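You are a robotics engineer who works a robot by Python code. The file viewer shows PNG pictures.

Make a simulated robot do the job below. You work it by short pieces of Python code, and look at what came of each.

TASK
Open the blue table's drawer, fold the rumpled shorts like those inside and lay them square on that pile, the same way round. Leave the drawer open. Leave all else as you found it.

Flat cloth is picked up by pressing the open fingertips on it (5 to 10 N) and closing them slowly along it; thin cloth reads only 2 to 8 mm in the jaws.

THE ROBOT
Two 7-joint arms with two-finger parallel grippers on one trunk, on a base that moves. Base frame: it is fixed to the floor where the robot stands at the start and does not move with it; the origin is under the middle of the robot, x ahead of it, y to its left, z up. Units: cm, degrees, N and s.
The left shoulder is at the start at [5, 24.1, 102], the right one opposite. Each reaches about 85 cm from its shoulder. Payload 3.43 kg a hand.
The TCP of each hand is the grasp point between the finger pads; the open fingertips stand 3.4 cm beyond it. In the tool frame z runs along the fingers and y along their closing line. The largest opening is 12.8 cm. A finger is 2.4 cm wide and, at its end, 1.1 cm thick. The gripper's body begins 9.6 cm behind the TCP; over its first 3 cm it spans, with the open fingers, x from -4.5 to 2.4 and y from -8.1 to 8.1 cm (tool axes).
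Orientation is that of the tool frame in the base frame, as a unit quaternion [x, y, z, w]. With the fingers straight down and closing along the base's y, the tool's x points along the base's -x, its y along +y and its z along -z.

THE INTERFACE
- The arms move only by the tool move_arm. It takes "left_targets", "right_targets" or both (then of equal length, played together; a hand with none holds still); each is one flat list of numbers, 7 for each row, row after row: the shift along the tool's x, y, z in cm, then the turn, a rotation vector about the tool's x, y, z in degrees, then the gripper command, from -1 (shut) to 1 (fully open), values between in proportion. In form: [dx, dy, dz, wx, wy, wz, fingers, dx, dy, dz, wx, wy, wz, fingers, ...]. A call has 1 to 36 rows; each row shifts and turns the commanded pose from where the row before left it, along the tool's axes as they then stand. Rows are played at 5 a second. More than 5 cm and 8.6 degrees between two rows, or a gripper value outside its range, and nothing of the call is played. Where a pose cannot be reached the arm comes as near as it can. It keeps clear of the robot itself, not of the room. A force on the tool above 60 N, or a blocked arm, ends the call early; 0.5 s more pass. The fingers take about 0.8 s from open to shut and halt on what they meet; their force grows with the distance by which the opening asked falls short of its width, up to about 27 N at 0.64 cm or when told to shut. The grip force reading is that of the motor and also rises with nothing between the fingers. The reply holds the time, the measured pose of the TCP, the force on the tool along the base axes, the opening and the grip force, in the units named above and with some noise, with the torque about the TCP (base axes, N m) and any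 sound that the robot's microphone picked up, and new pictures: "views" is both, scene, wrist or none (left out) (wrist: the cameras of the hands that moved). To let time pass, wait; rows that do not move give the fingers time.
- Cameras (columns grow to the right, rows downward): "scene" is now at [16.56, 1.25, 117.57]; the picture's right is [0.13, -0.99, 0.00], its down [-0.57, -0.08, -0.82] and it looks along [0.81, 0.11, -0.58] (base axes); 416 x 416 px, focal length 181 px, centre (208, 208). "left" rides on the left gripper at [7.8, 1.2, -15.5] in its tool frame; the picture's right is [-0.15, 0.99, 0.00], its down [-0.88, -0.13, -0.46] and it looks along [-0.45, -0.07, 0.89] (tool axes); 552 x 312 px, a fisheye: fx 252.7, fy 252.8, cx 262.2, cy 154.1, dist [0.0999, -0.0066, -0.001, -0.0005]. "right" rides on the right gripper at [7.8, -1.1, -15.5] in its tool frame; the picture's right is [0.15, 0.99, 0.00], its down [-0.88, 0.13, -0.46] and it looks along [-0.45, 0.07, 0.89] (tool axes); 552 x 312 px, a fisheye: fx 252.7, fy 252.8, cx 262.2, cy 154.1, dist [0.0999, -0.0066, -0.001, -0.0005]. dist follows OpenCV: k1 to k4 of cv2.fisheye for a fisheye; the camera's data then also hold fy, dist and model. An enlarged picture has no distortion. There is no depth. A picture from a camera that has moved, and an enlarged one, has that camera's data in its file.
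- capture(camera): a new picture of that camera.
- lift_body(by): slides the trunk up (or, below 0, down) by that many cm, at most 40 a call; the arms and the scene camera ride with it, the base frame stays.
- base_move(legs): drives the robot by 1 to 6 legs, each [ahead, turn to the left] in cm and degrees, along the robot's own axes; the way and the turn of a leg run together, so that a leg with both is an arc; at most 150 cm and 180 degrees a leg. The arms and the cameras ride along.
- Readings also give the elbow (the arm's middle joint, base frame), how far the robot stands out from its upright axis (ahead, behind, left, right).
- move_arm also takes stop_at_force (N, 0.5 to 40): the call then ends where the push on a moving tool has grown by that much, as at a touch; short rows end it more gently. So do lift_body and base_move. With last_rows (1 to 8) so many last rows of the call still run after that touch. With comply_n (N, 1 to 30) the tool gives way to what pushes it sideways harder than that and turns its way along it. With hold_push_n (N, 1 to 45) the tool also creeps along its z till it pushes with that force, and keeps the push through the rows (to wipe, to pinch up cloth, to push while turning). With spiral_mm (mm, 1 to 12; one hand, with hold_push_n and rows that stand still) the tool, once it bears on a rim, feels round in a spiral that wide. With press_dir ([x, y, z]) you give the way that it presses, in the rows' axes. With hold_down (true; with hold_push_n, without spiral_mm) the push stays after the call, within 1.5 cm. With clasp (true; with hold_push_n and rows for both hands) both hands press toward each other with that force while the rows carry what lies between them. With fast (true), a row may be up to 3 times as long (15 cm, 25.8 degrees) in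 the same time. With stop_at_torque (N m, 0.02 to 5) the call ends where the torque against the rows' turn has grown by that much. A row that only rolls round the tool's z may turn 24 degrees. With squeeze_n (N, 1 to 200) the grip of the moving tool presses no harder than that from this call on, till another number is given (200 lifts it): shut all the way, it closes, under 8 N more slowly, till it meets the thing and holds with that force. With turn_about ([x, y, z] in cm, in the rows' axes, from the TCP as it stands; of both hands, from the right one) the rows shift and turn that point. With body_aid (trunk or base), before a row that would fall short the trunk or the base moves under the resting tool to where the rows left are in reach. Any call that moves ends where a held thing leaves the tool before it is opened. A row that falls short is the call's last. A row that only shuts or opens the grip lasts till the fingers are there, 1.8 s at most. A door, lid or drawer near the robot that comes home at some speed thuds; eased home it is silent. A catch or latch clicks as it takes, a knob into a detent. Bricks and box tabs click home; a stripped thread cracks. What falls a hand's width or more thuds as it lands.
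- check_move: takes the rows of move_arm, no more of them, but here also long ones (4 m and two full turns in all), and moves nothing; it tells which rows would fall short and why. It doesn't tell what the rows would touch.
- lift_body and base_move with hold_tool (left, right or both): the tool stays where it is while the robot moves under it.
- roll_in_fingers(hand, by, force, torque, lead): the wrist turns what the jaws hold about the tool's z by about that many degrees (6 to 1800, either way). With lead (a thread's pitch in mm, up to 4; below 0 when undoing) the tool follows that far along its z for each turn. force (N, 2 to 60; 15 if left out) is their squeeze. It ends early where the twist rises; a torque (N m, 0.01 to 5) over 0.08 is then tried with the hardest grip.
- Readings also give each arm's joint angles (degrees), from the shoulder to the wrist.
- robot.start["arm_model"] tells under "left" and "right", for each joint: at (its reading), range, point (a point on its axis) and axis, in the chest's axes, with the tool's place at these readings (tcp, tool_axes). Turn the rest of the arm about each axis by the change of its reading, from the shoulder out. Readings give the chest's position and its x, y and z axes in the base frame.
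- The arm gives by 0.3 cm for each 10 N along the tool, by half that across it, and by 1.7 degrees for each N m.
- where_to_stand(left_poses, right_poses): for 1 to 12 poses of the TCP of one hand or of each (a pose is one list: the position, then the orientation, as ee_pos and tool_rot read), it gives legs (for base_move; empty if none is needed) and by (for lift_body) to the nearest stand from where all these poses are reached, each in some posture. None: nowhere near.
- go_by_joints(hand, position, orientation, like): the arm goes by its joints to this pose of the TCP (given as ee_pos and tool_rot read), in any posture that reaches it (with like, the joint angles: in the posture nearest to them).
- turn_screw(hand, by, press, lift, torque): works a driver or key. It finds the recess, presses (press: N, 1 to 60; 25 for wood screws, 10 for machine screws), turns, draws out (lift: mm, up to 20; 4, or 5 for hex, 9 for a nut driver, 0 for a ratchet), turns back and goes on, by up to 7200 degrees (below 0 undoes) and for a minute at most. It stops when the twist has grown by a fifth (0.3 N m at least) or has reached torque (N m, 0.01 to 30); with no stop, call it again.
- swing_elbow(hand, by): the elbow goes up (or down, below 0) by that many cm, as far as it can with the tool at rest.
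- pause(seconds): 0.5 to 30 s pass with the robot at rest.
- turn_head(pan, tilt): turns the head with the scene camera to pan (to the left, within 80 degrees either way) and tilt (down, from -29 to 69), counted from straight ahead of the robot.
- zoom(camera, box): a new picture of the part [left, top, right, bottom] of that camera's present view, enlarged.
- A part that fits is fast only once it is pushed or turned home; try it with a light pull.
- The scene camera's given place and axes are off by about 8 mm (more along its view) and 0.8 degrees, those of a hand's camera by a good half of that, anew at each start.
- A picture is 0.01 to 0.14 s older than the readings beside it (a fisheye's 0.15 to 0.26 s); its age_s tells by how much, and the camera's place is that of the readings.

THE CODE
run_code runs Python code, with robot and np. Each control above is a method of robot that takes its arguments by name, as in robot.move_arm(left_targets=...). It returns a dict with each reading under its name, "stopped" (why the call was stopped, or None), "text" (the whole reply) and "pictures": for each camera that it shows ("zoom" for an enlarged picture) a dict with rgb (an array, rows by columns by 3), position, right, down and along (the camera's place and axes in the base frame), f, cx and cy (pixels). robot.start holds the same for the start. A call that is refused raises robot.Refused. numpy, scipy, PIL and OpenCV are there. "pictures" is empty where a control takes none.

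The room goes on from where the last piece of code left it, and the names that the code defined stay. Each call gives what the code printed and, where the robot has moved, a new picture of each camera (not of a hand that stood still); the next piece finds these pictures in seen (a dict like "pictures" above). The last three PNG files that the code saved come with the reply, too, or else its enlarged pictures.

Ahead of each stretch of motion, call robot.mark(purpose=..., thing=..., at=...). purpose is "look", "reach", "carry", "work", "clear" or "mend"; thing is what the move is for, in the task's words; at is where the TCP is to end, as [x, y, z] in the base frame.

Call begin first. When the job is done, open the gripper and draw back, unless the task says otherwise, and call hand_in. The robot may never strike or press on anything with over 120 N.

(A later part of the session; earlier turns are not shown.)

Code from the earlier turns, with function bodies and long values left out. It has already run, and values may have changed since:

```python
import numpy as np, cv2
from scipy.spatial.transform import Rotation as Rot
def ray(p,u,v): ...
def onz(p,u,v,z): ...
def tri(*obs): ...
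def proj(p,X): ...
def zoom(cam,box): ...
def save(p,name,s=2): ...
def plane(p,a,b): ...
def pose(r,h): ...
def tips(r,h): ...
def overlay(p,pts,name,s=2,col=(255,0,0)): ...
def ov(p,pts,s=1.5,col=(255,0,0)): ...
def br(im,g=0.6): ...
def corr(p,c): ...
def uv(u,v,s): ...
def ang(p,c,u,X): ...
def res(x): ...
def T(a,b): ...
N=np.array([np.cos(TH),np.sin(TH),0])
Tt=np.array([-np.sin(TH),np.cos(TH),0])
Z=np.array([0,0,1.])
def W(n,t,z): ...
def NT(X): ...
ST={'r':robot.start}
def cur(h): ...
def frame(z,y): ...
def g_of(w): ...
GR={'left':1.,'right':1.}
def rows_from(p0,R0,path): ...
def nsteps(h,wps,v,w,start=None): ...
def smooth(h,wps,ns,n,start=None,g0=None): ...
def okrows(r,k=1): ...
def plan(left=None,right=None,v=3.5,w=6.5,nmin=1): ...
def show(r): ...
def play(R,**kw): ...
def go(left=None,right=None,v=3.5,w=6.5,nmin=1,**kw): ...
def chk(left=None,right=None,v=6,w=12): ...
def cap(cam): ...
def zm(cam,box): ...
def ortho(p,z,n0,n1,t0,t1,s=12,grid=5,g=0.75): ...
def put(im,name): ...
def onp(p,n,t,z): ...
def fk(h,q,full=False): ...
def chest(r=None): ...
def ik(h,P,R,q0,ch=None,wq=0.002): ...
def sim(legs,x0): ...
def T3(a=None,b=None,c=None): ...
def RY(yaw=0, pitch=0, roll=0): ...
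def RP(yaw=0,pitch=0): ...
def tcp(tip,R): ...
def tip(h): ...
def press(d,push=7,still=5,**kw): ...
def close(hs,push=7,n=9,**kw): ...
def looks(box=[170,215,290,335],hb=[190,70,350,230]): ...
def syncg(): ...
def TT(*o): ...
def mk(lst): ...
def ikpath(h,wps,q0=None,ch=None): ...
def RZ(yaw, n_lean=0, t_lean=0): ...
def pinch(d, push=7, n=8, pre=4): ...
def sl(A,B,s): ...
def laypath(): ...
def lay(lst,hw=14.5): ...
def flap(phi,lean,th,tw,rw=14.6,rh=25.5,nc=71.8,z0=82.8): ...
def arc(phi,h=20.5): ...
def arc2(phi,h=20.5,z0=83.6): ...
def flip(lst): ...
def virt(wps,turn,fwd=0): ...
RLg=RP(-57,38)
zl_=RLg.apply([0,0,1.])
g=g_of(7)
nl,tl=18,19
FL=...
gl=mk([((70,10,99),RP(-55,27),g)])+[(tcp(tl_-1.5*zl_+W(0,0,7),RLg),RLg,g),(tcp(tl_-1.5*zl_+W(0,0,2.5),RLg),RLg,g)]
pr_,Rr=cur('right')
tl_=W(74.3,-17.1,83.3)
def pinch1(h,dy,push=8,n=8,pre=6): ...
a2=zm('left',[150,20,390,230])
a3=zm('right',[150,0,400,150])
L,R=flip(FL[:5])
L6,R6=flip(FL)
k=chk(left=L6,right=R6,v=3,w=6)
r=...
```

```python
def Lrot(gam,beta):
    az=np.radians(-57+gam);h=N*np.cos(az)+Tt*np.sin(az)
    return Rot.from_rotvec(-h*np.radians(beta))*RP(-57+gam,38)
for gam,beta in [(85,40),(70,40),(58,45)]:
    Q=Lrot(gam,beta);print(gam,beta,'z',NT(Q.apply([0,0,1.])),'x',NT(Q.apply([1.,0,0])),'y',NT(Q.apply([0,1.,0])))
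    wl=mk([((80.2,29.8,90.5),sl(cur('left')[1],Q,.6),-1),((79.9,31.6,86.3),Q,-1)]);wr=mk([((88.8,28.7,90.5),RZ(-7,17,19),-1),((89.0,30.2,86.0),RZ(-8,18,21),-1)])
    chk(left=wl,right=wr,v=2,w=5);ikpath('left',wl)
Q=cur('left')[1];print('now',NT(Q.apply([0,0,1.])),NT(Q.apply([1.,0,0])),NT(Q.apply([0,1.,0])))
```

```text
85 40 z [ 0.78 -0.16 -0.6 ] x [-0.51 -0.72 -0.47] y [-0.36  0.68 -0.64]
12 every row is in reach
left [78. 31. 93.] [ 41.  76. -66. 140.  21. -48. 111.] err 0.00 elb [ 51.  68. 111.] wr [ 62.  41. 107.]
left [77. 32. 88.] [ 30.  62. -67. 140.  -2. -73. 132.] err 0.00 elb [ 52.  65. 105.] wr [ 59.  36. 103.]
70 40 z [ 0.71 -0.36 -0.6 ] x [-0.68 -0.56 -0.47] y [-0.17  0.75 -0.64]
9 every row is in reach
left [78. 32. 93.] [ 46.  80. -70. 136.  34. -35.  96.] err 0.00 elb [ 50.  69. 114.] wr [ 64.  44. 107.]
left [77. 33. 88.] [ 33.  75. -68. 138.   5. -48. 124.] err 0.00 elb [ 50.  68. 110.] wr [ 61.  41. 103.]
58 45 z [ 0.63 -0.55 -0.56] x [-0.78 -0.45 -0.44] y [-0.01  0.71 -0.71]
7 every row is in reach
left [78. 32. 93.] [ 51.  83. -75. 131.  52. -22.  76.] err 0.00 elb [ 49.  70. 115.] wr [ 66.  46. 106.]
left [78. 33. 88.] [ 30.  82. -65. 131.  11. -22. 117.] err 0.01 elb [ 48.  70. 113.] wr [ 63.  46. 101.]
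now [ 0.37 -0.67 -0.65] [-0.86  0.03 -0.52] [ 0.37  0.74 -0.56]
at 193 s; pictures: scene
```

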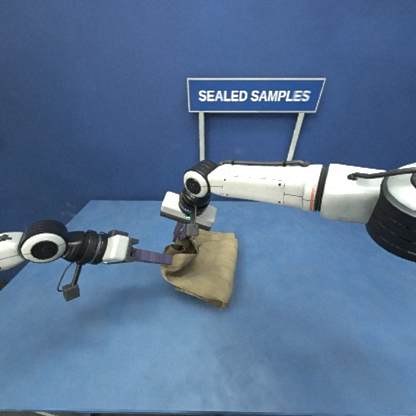

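```python
Q=Lrot(82,40)
wl=mk([((80.2,29.8,90.5),sl(cur('left')[1],Q,.6),-1),((79.9,31.6,86.0),Q,-1)]);wr=mk([((88.8,28.7,90.5),RZ(-7,17,19),-1),((89.0,30.2,85.6),RZ(-8,18,21),-1)])
k=chk(left=wl,right=wr,v=2,w=5)
if 'every row' in k['text']:
    r=go(left=wl,right=wr,v=2,w=6)
    F2=zm('right',[40,0,400,230]);save(br(F2['rgb'],.6),'a.png',1.8)
    D1=zm('scene',[120,190,290,360]);save(br(D1['rgb'],.7),'b.png',2.4)
    F1=zm('left',[60,20,460,260]);save(br(F1['rgb'],.7),'c.png',1.8)
```

```text
12 every row is in reach
t 195.3 stopped None
  left [77.68 32.1  88.2 ] F [10.8 -2.4 -1.1] open 0.5 gf 27.2 q [39.7, 66.0, -77.5, 138.7, -1.7, -66.7, 135.5] elb [ 53.24  65.96 107.3 ]
  right [87.47 29.35 88.66] F [-11.72   3.66   3.6 ] open 0.45 gf 27.0 q [90.2, -14.2, -110.3, 53.6, 98.6, -46.6, 67.4] elb [ 63.57  -2.54 117.5 ]
   left joints allow a turn about the tool's z of: [340.0, -120.0] | right joints allow a turn about the tool's z of: [100.0, -240.0]
at 195 s; pictures: scene, right, left, a.png, b.png, c.png
```

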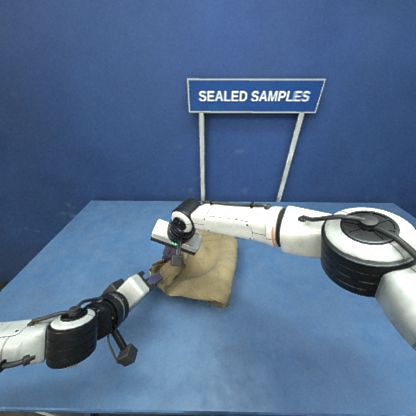

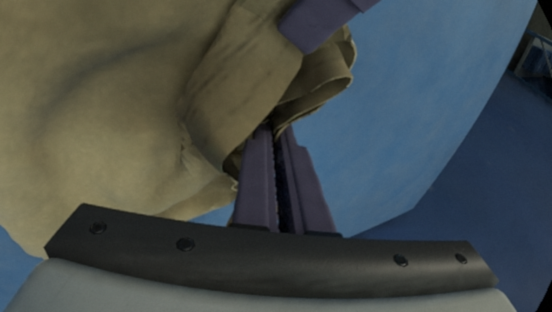

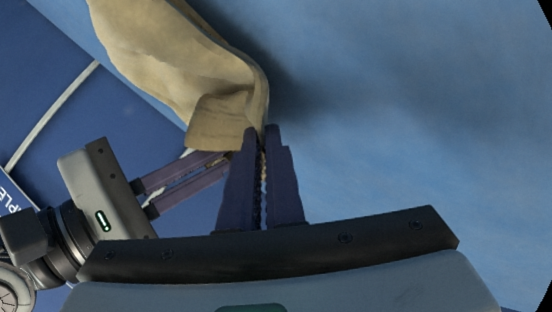

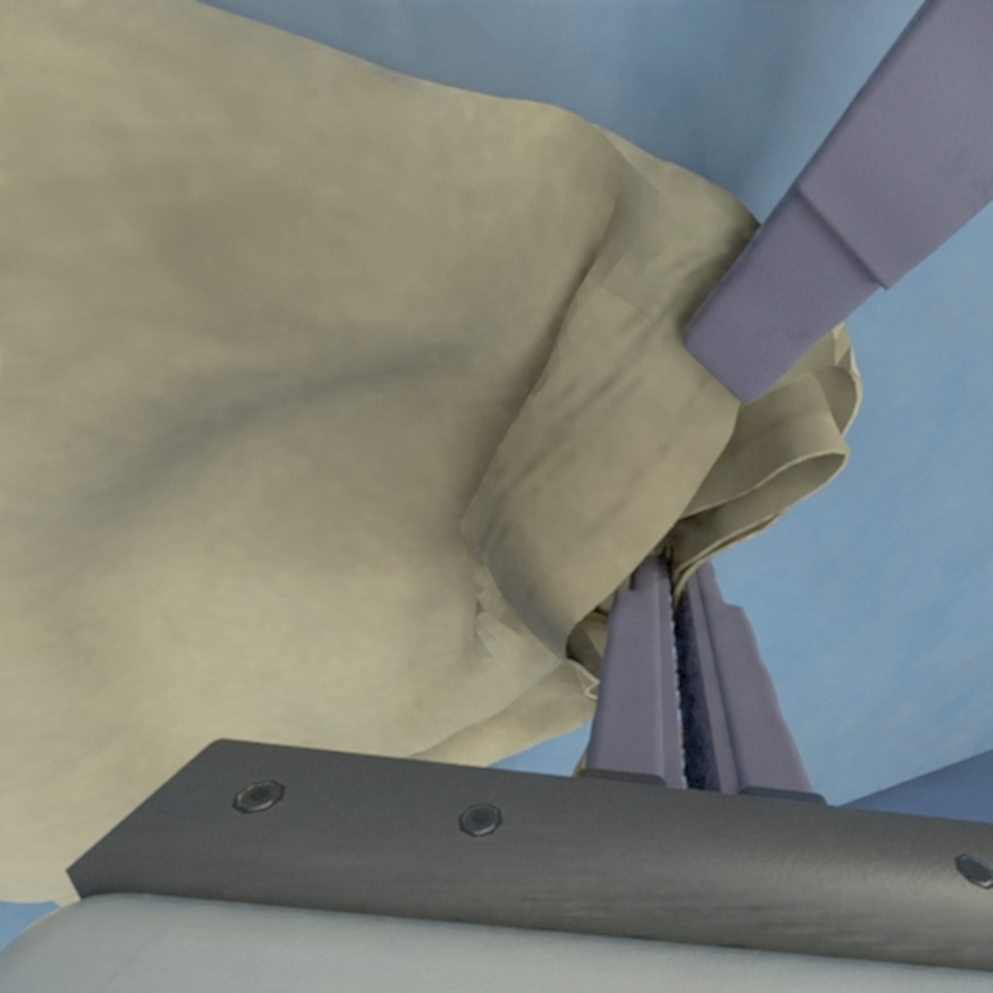

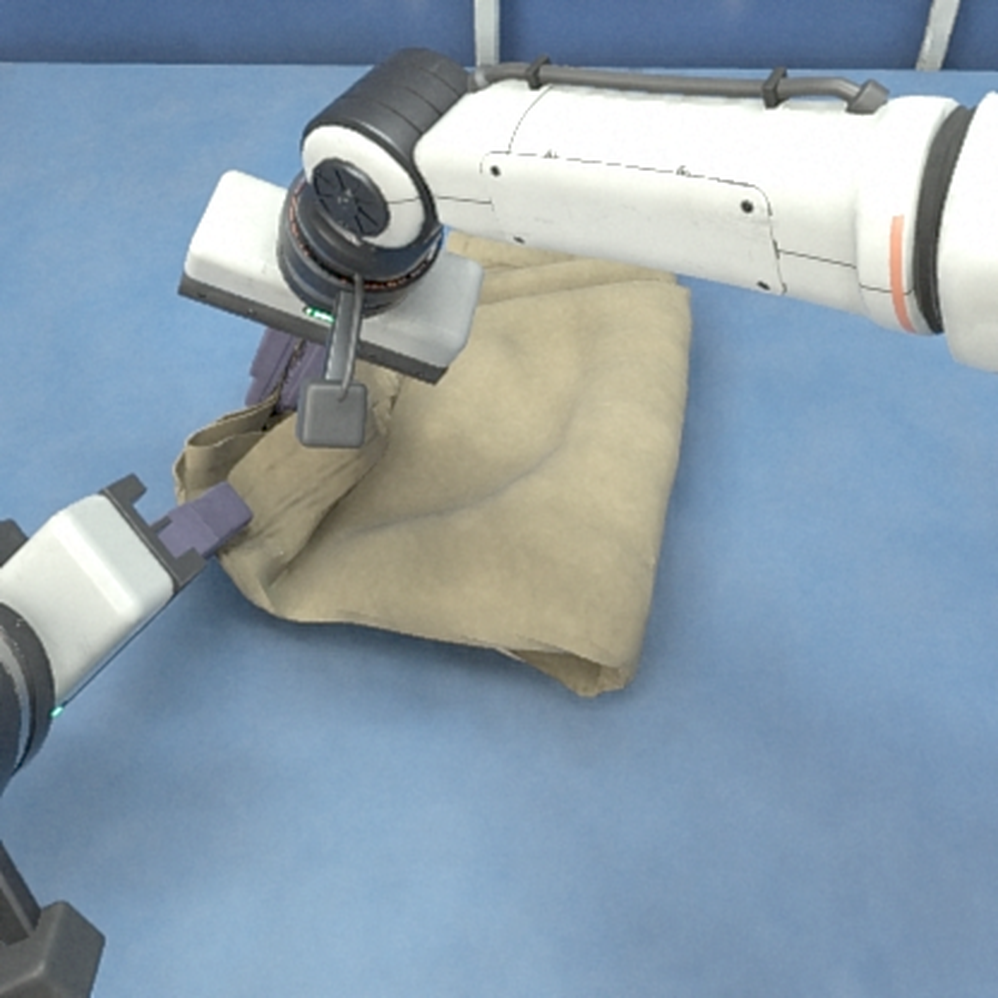

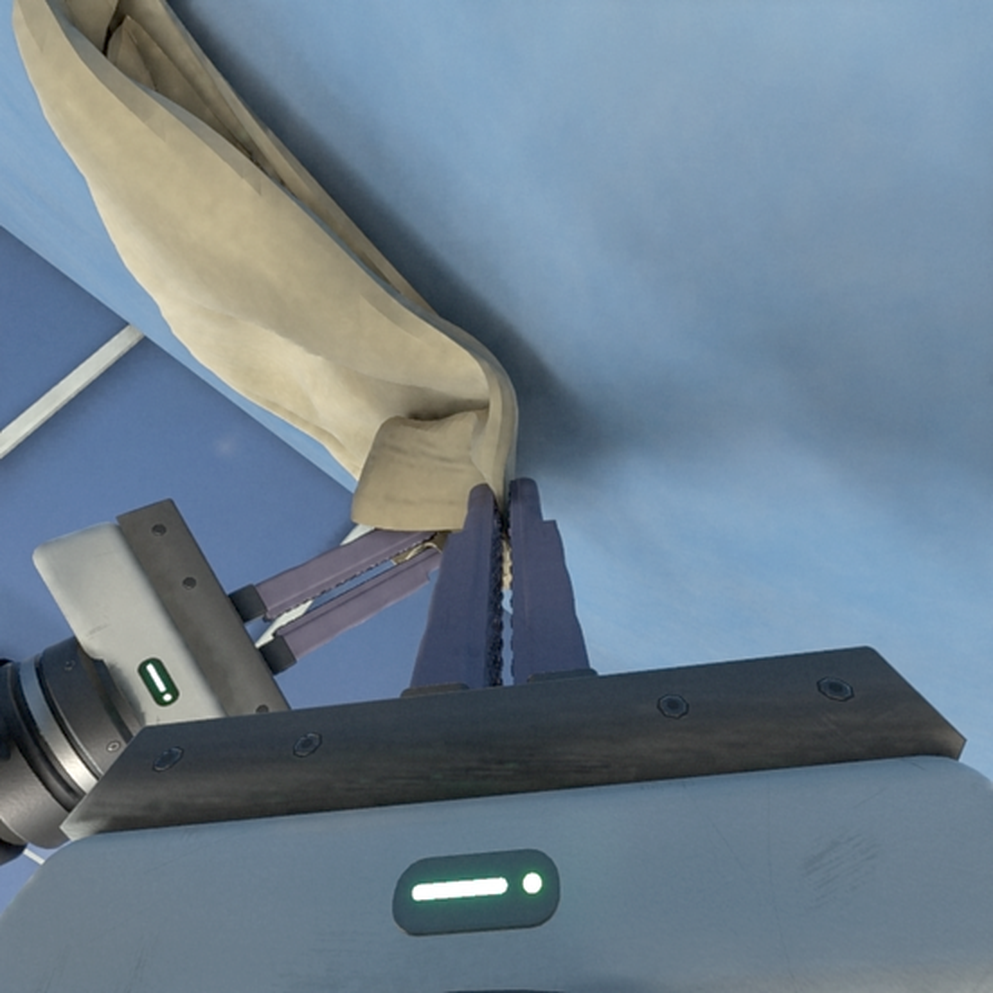

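```python
robot.mark(purpose='clear',thing='shorts',at=list(W(95,8,101)))
g=g_of(2.2)
r=play({'right_targets':[0,0,0,0,0,0,g]})
pr_,Rr=cur('right')
wr=[(pr_+W(0,1,7),Rr,g)]+mk([((93,18,99),RZ(-10,22,12),g_of(5)),((95,6,98),RZ(-10,25,5),g_of(7))])
r=go(right=wr,v=2.8)
D1=zm('scene',[110,170,290,350]);save(br(D1['rgb'],.7),'b.png',2.4)
F1=zm('left',[60,20,460,260]);save(br(F1['rgb'],.7),'c.png',1.8)
F2=zm('right',[200,0,552,230]);save(br(F2['rgb'],.6),'a.png',1.8)
```

```text
t 201.8 stopped None
  left [77.22 32.19 88.11] F [0.32 0.18 1.1 ] open 0.47 gf 26.9 q [39.5, 66.2, -77.6, 139.3, -1.4, -67.4, 135.6] elb [ 53.15  66.01 107.3 ]
  right [87.03 29.69 88.68] F [0.41 1.02 0.9 ] open 2.23 gf 0.0 q [90.4, -14.0, -110.3, 55.1, 97.6, -46.1, 68.7] elb [ 63.61  -2.67 117.6 ]
   right joints allow a turn about the tool's z of: [100.0, -240.0]
t 204.8 stopped None
  left [77.23 32.2  88.11] F [-0.44  0.23  0.3 ] open 0.47 gf 27.3 q [39.5, 66.2, -77.6, 139.4, -1.4, -67.4, 135.6] elb [ 53.15  66.01 107.3 ]
  right [ 94.1    4.92 101.29] F [1.1  2.36 1.4 ] open 7.03 gf 0.0 q [107.9, 11.7, -111.5, 70.1, 95.5, -59.7, 61.8] elb [ 61.45 -16.29 126.8 ]
   right joints allow a turn about the tool's z of: [110.0, -230.0]
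at 205 s; pictures: scene, right, left, b.png, c.png, a.png
```

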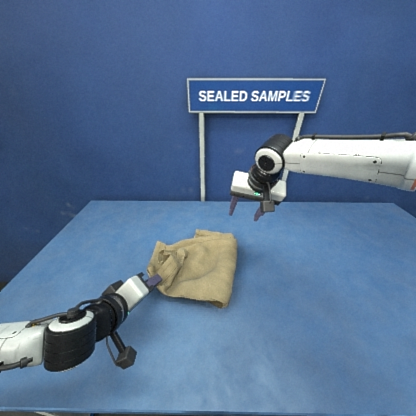

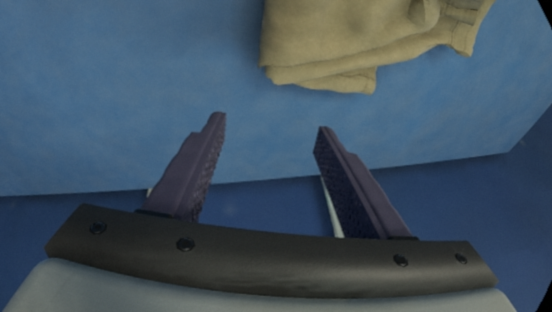

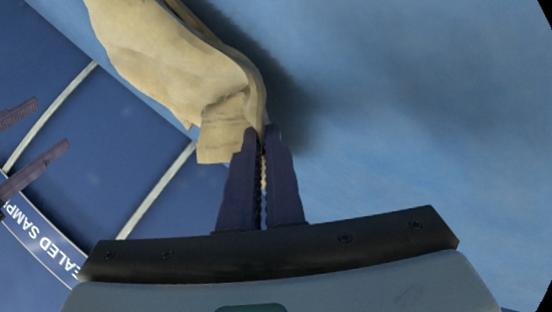

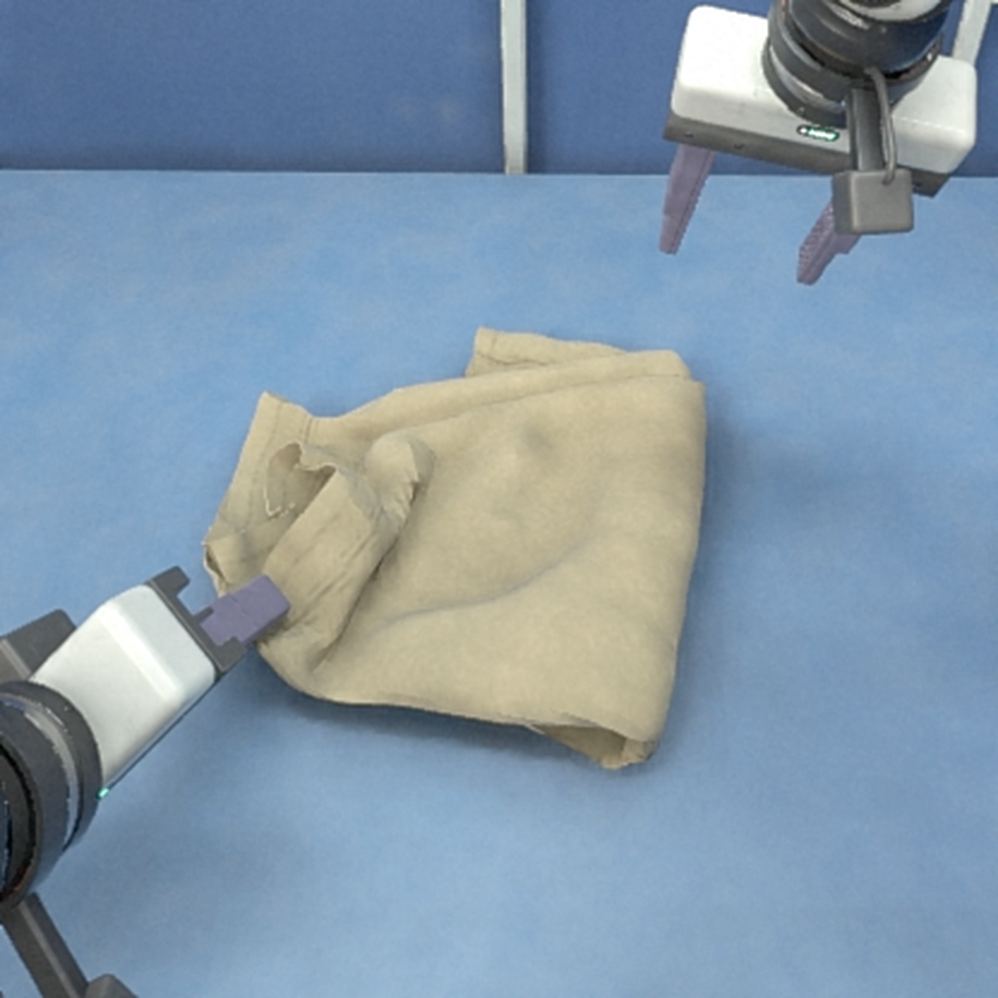

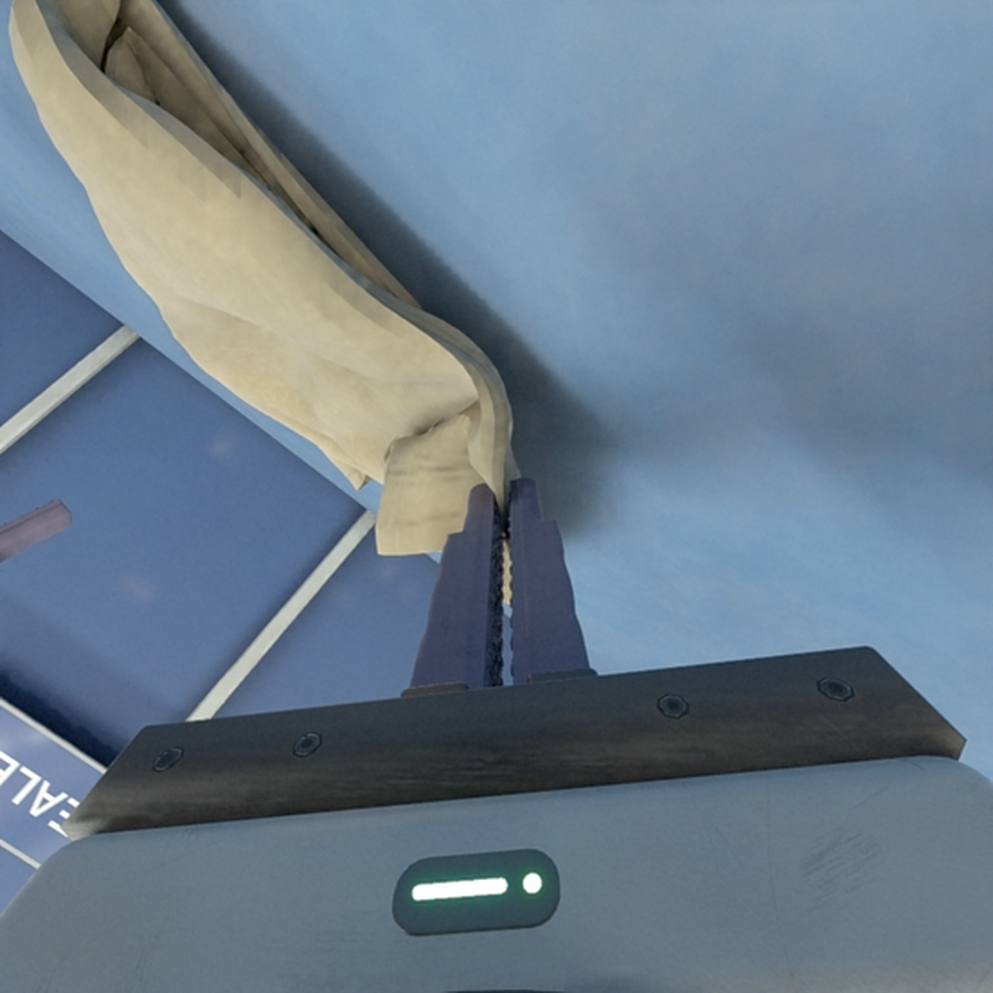

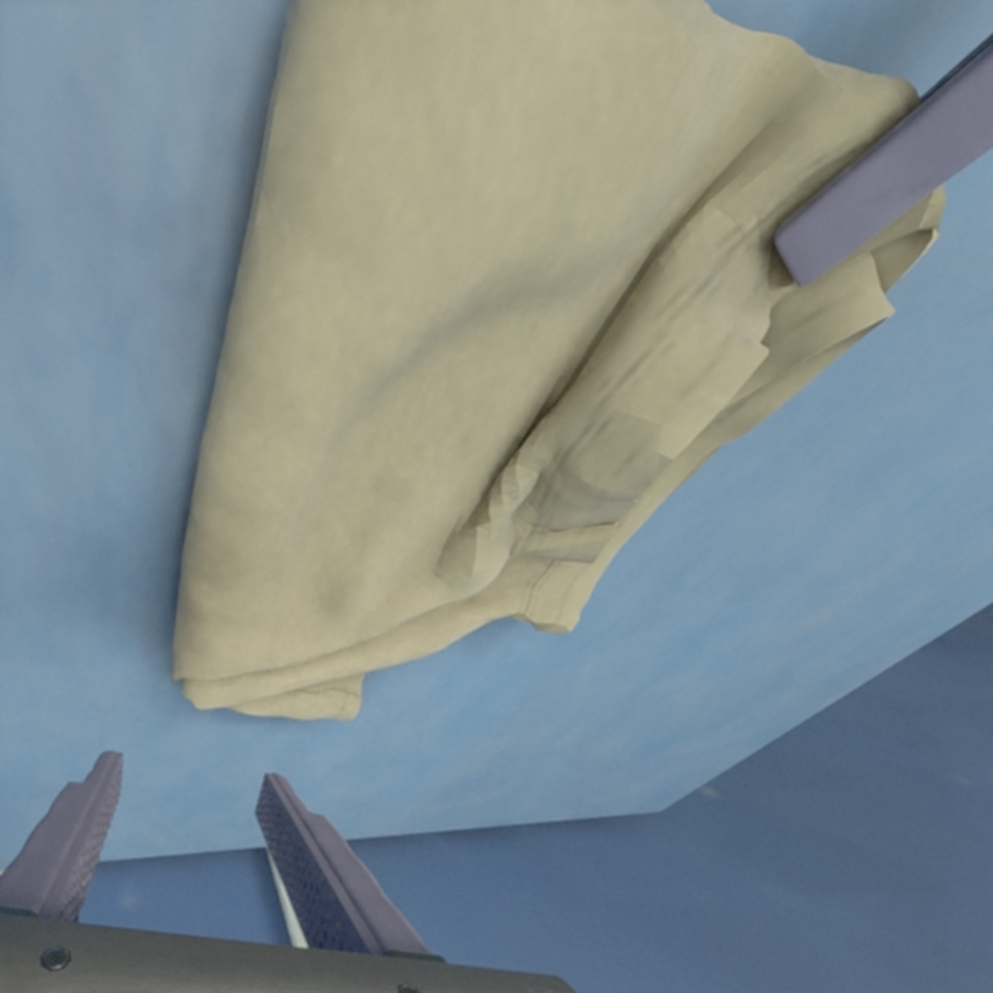

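```python
g=g_of(2.4)
robot.mark(purpose='clear',thing='shorts',at=list(W(78,36,99)))
r=play({'left_targets':[0,0,0,0,0,0,g]})
pl,Rl=cur('left')
wl=[(pl-3.5*Rl.apply([0,0,1.])+W(0,1,1.5),Rl,g)]+mk([((78,37,96),RZ(-10,15,-10),g_of(6))])
k=chk(left=wl,v=2,w=5)
r=go(left=wl,v=2.5,w=7)
D1=zm('scene',[120,190,270,340]);save(br(D1['rgb'],.7),'b.png',2.4)
F1=zm('left',[20,0,330,260]);save(br(F1['rgb'],.7),'c.png',1.8)
F2=zm('right',[250,0,520,110]);save(br(F2['rgb'],.6),'a.png',1.8)
```

```text
t 205.6 stopped None
  left [77.22 32.21 88.1 ] F [-0.84  0.55  0.5 ] open 2.38 gf 0.7 q [39.5, 66.3, -77.6, 139.3, -1.4, -67.4, 135.6] elb [ 53.15  66.01 107.3 ]
  right [ 94.09   4.98 101.32] F [0.83 2.05 1.4 ] open 7.03 gf 0.0 q [108.0, 11.5, -111.5, 69.9, 95.6, -59.8, 61.8] elb [ 61.49 -16.2  126.9 ]
   left joints allow a turn about the tool's z of: [340.0, -120.0]
16 left hand would fall short: row 2, 3, 4, 5 (row 2: joint 4 at its end (1 is at the shoulder); short by 0.9 cm and 0.0 degrees; another posture of the arm reaches the last pose; with body_aid the robot looks for a place from which the rows are in reach)
t 206.6 stopped None
  left [75.78 33.02 89.65] F [0.55 1.51 0.8 ] open 2.38 gf 0.1 q [39.3, 69.7, -76.8, 143.8, -0.6, -68.5, 135.8] elb [ 52.22  67.04 108.6 ]
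  right [ 94.09   4.98 101.3 ] F [0.47 2.01 1.2 ] open 7.03 gf 0.1 q [107.9, 11.5, -111.5, 69.9, 95.6, -59.8, 61.8] elb [ 61.49 -16.2  126.9 ]
   left hand out of reach, approached as far as the arm can: row 2 (row 2: joint 4 at its end (1 is at the shoulder); short by 1.9 cm and 0.0 degrees) | left joints allow a turn about the tool's z of: [340.0, -40.0]
at 207 s; pictures: scene, left, b.png, c.png, a.png
```

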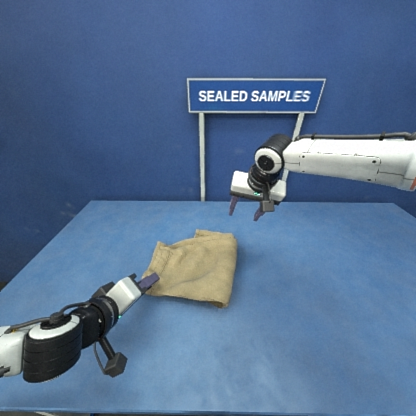

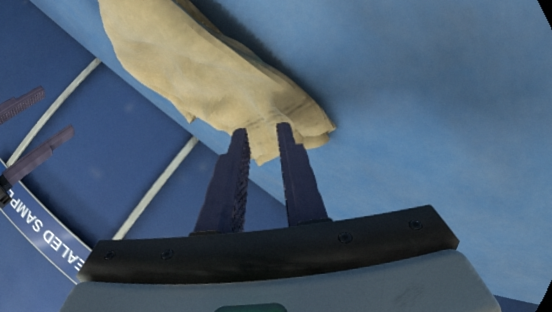

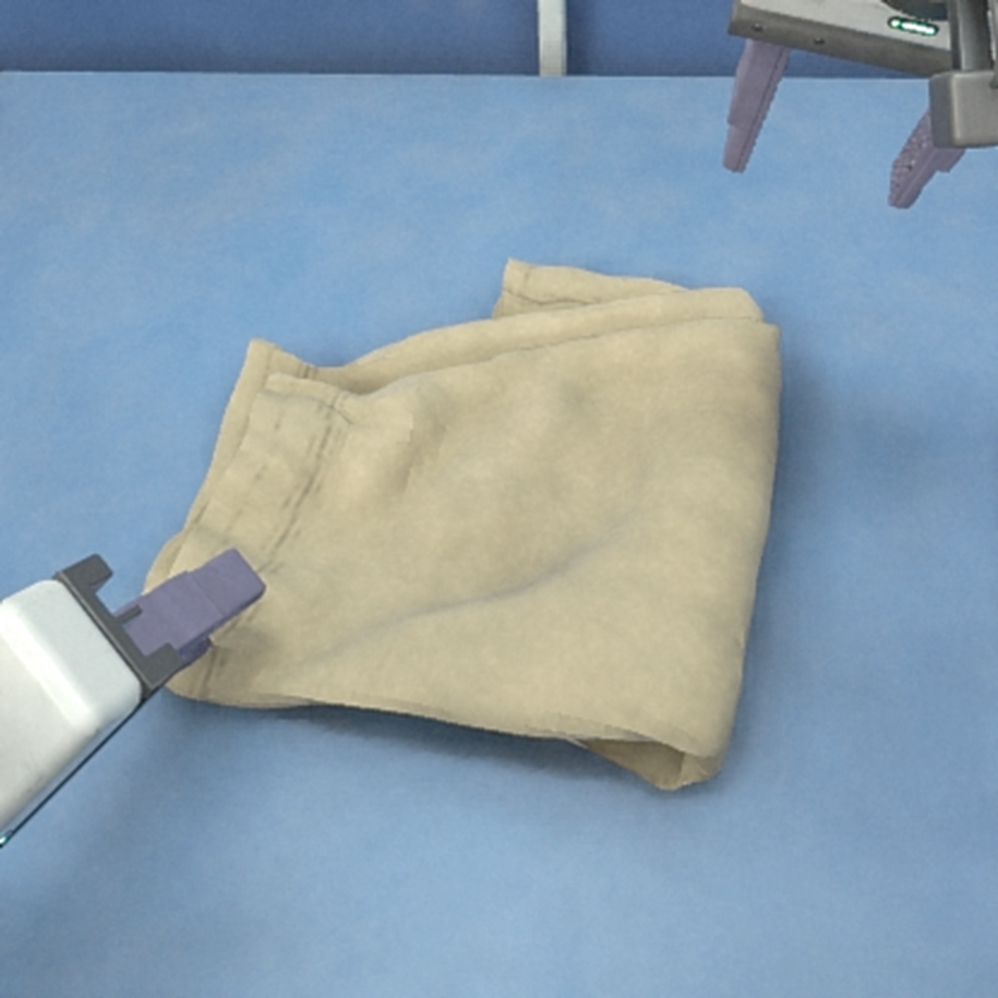

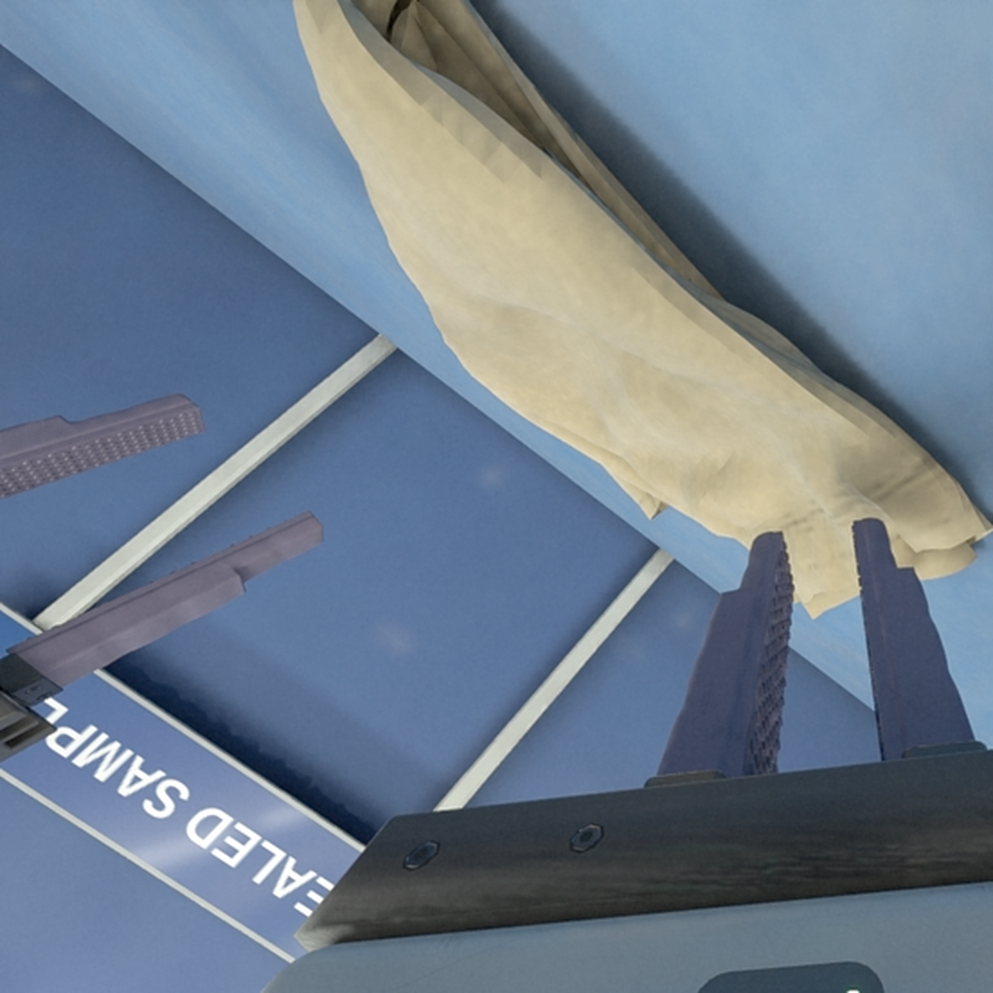

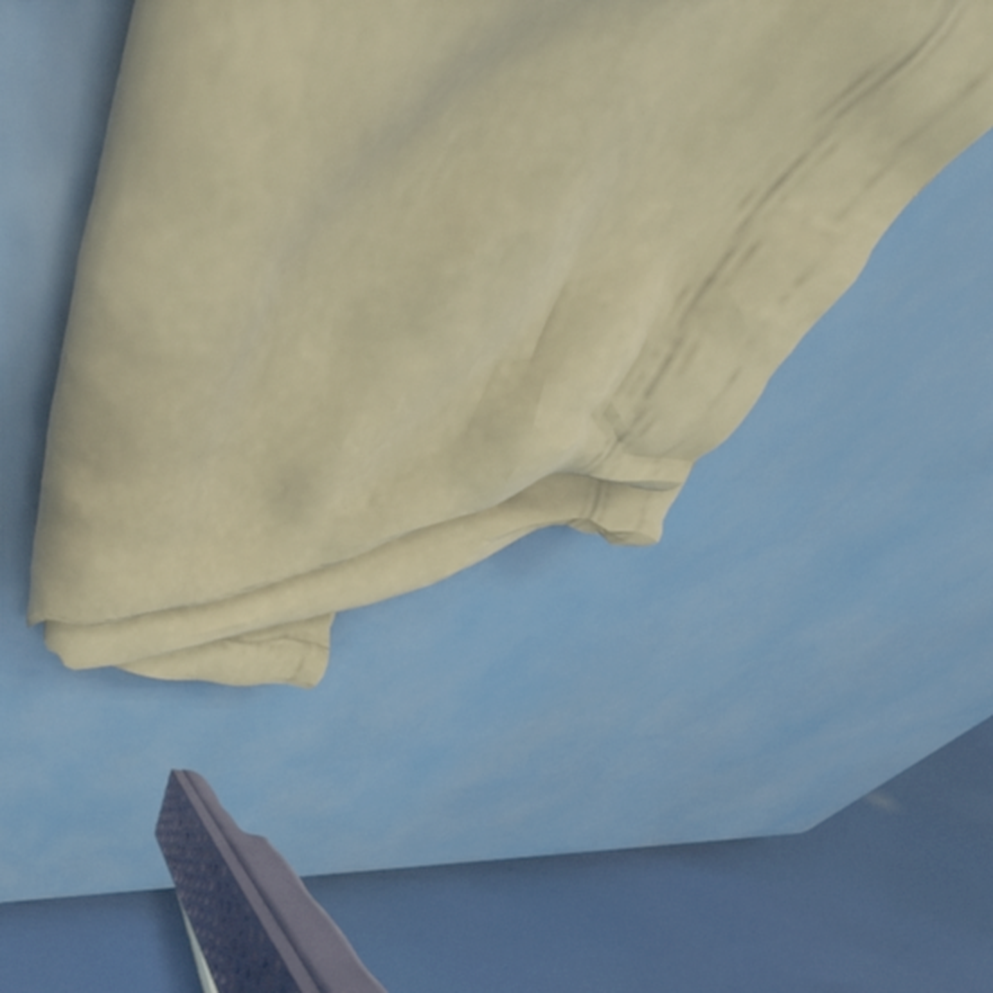

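```python
syncg()
put(ortho(D1,84.5,68,110,0,42,22,grid=2),'a.png')
print('hem outer',TT((D1,509,260,2.4),(F2,315,687,1.8)))
print('waist outer low',TT((D1,252,340,2.4),(F2,660,540,1.8)))
print('waist outer top',TT((D1,268,376,2.4),(F2,686,480,1.8)))
print('fold far top',TT((D1,778,325,2.4),(F2,30,622,1.8)))
print('fold far inner',TT((D1,748,291,2.4),(F2,70,668,1.8)))
pl,Rl=cur('left');g=g_of(7)
wl=[(pl+W(1.5,0.5,4),sl(Rl,RZ(-10,15,0),.3),g_of(3))]+mk([((77,24,96),RZ(-10,18,-8),g_of(5)),((75,11,95),RZ(-10,12,0),g)])
k=chk(left=wl,v=2,w=5)
```

```text
hem outer (array([103.37,  21.36,  85.24]), [0.11, 0.11])
waist outer low (array([96.01, 35.18, 85.57]), [0.0, 0.0])
waist outer top (array([93.08, 33.59, 85.96]), [0.07, 0.07])
fold far top (array([98.46,  5.54, 84.64]), [0.02, 0.02])
fold far inner (array([100.33,   7.29,  85.76]), [0.19, 0.19])
20 every row is in reach
at 207 s; pictures: scene, a.png
```

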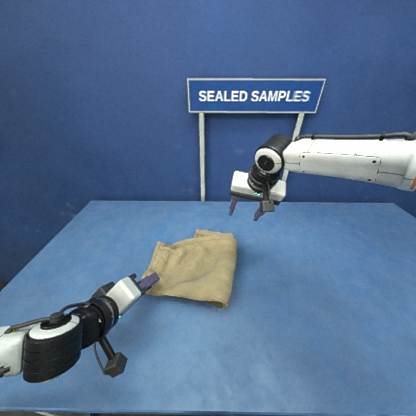

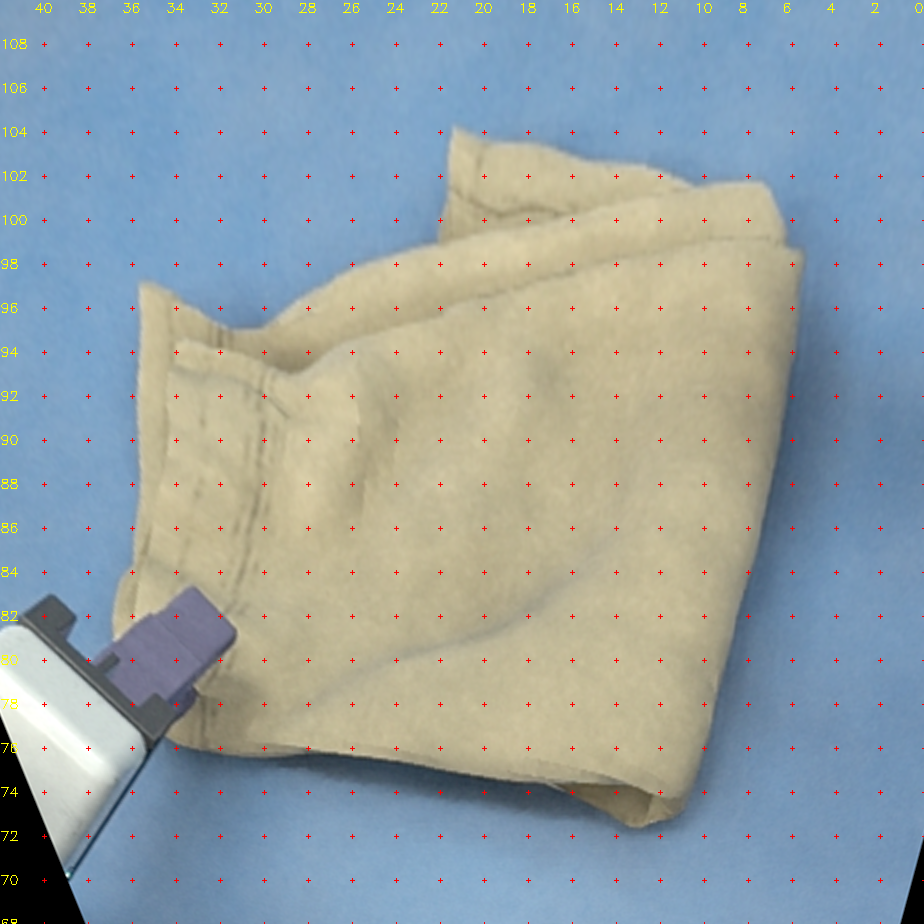

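```python
g=g_of(5.8)
RLg=RP(-12,18);RRg=RP(-12,12)
wl=[(pl+W(1.5,0.5,4),sl(Rl,RLg,.3),g_of(3))]+mk([((76,24,95),RZ(-10,20,-8),g_of(5)),((75,12.0,91.5),RLg,g)])
wr=mk([((95,7,96),RP(-11,20),g_of(6.5)),((94.8,7.6,93.5),RP(-12,15),g),((94.6,7.9,91.5),RRg,g)])
k=chk(left=wl,right=wr,v=2.5,w=6)
if 'every row' in k['text']:
    robot.mark(purpose='reach',thing='folded shorts',at=list(W(76,12,86)))
    r=go(left=wl,right=wr,v=2.8,w=7)
    F1=zm('left',[130,20,400,240]);save(br(F1['rgb'],.7),'a.png',1.8)
    F2=zm('right',[170,0,440,220]);save(br(F2['rgb'],.6),'b.png',1.8)
```

```text
16 every row is in reach
t 210.4 stopped None
  left [73.93 12.24 94.77] F [0.23 0.22 2.3 ] open 5.75 gf 0.0 q [78.4, 17.5, -80.2, 111.5, 63.5, -99.0, 85.6] elb [ 70.29  43.14 112.3 ]
  right [93.87  8.09 94.86] F [0.37 1.38 0.4 ] open 5.83 gf 0.0 q [97.4, -5.8, -110.1, 41.3, 101.6, -74.0, 49.9] elb [ 63.83  -7.07 121.3 ]
   left joints allow a turn about the tool's z of: [260.0, -90.0] | right joints allow a turn about the tool's z of: [120.0, -220.0]
at 210 s; pictures: scene, right, left, a.png, b.png
```

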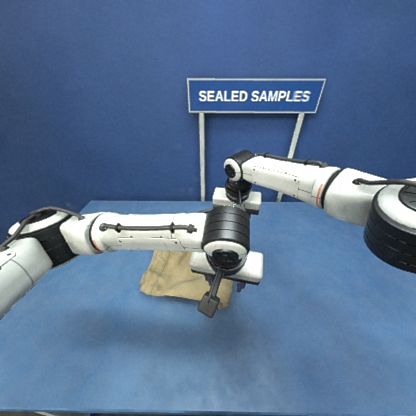

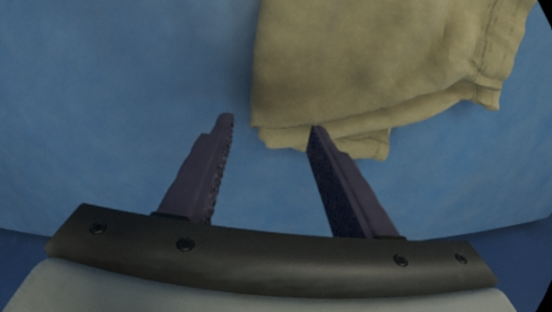

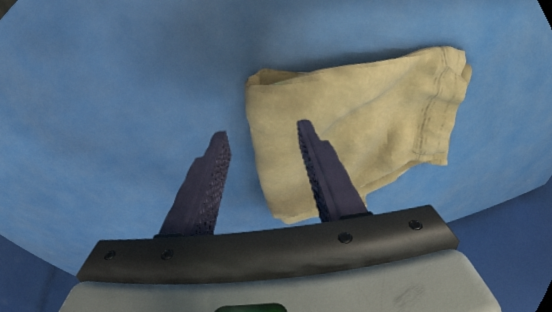

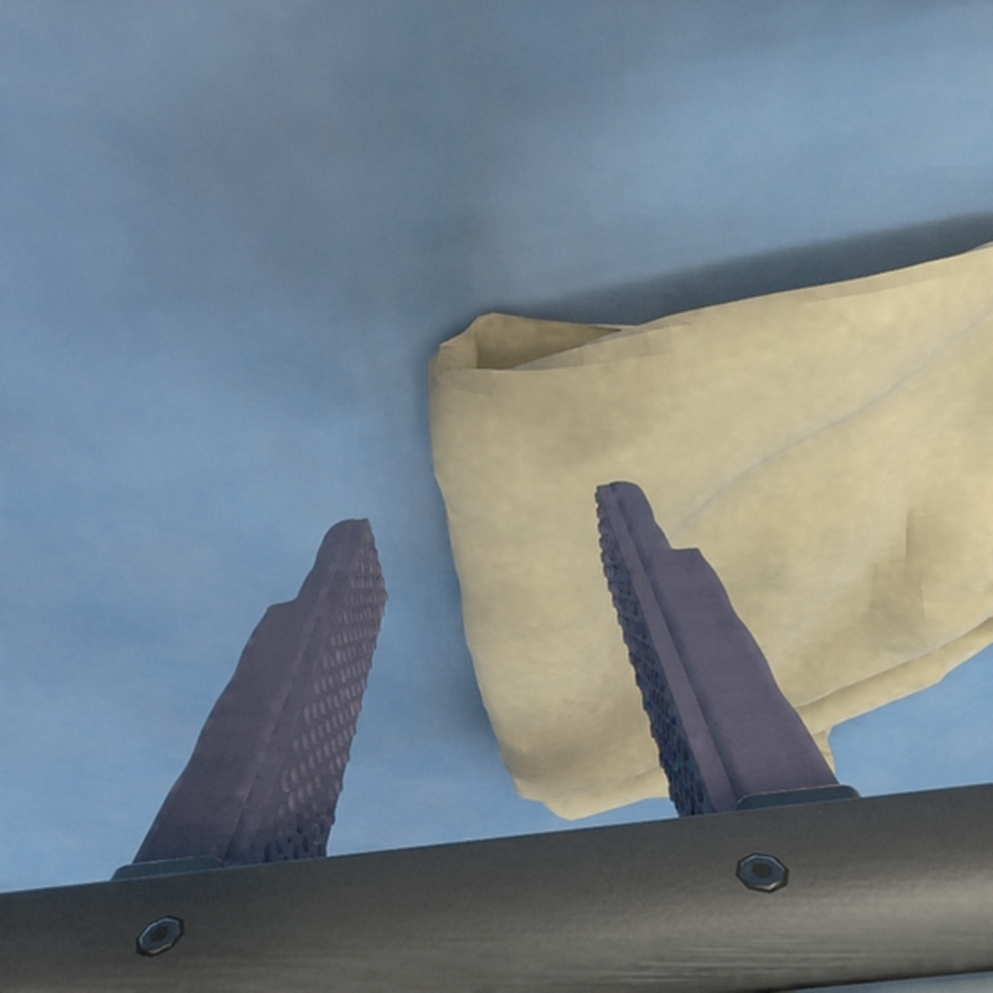

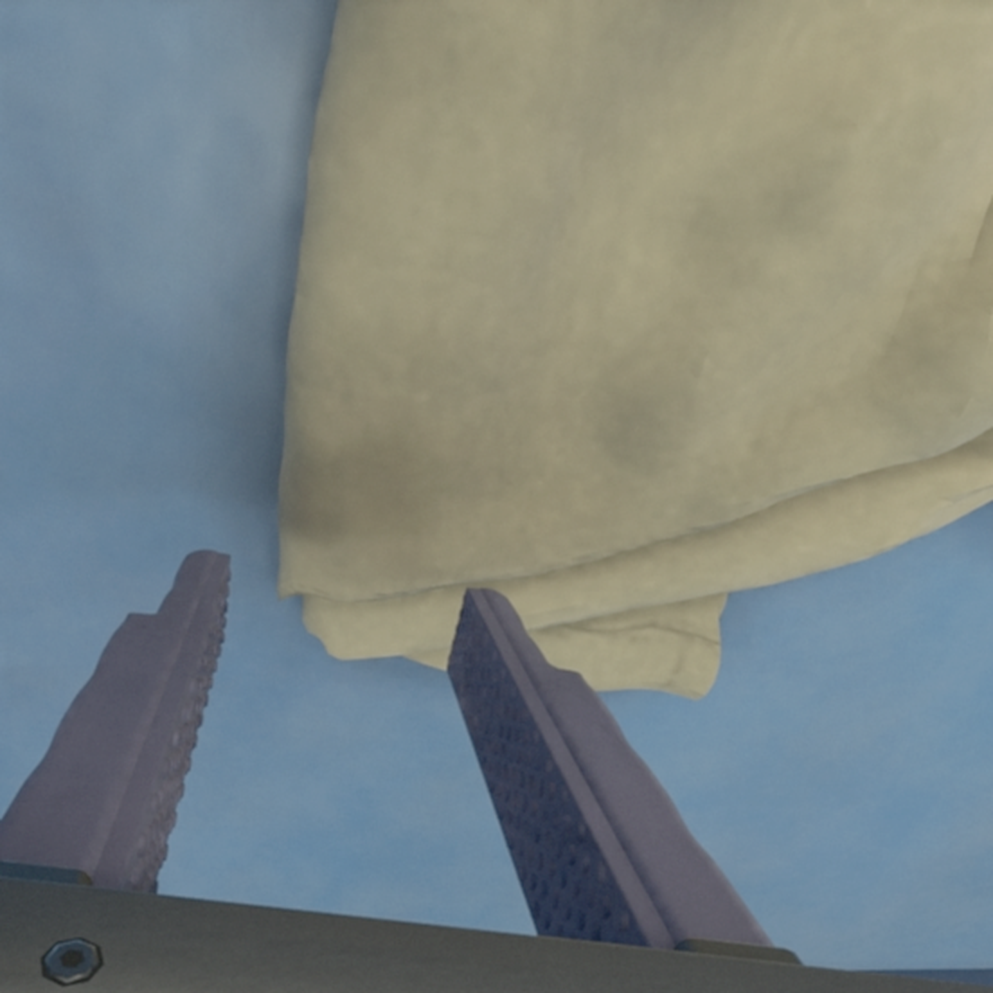

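```python
print(tip('left'),tip('right'))
```

```text
[61.18 44.97 91.54] [80.46 50.31 91.53]
at 210 s; pictures: none, as the robot has not moved
```

```python
pl=cap('left');pr=cap('right');ps=cap('scene')
put(np.hstack([ortho(pl,83.5,62,112,-5,45,12),ortho(pr,83.5,62,112,-5,45,12)]),'a.png')
put(np.vstack([br(pl['rgb'],0.8),br(pr['rgb'],0.8)]),'b.png')
save(ps,'c.png',2)
print(NT(tip('left')),NT(tip('right')),GR)
show(ST['r'])
print(ST['r']['text'])
```

```text
[74.97 12.03 91.54] [94.56  7.96 91.53] {'left': -0.09375000000000011, 'right': -0.09375000000000011}
t 210.4 stopped None
  left [73.93 12.24 94.77] F [0.23 0.22 2.3 ] open 5.75 gf 0.0 q [78.4, 17.5, -80.2, 111.5, 63.5, -99.0, 85.6] elb [ 70.29  43.14 112.3 ]
  right [93.87  8.09 94.86] F [0.37 1.38 0.4 ] open 5.83 gf 0.0 q [97.4, -5.8, -110.1, 41.3, 101.6, -74.0, 49.9] elb [ 63.83  -7.07 121.3 ]
   left joints allow a turn about the tool's z of: [260.0, -90.0] | right joints allow a turn about the tool's z of: [120.0, -220.0]
time_s: 210.4
left_ee_pos: [60.16, 44.68, 94.77]
left_tool_rot: [-0.131, 0.979, 0.022, 0.157]
left_ft_force: [0.1, 0.3, 2.3]
left_wrist_torque: [-0.22, 0.22, -0.06]
left_opening: 5.75
left_finger_force: 0.0
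left_joint angles: [78.4, 17.5, -80.2, 111.5, 63.5, -99.0, 85.6]
left_elbow: [42.8, 70.5, 112.3]
right_ee_pos: [79.79, 50.1, 94.86]
right_tool_rot: [-0.132, 0.986, 0.017, 0.103]
right_ft_force: [-0.3, 1.4, 0.4]
right_wrist_torque: [-0.36, -0.04, -0.08]
right_opening: 5.83
right_finger_force: 0.0
right_joint angles: [97.4, -5.8, -110.1, 41.3, 101.6, -74.0, 49.9]
right_elbow: [60.0, 22.89, 121.3]
left joints allow a turn about the tool's z of: [260.0, -90.0]
right joints allow a turn about the tool's z of: [120.0, -220.0]
trunk travel left (down, up): [-35.2, 4.9]
robot x, y, heading: [20.48, 29.47, 18.9]
stands out: [65.0, 28.0, 37.0, 30.0]
chest position: [20.24, 29.46, 118.08]
chest axes: [[0.946, 0.3242, 0.0001], [-0.3242, 0.946, 0.0], [-0.0001, 0.0, 1.0]]
head pan, tilt: [7.5, 35.4]
at 210 s; pictures: a.png, b.png, c.png
```

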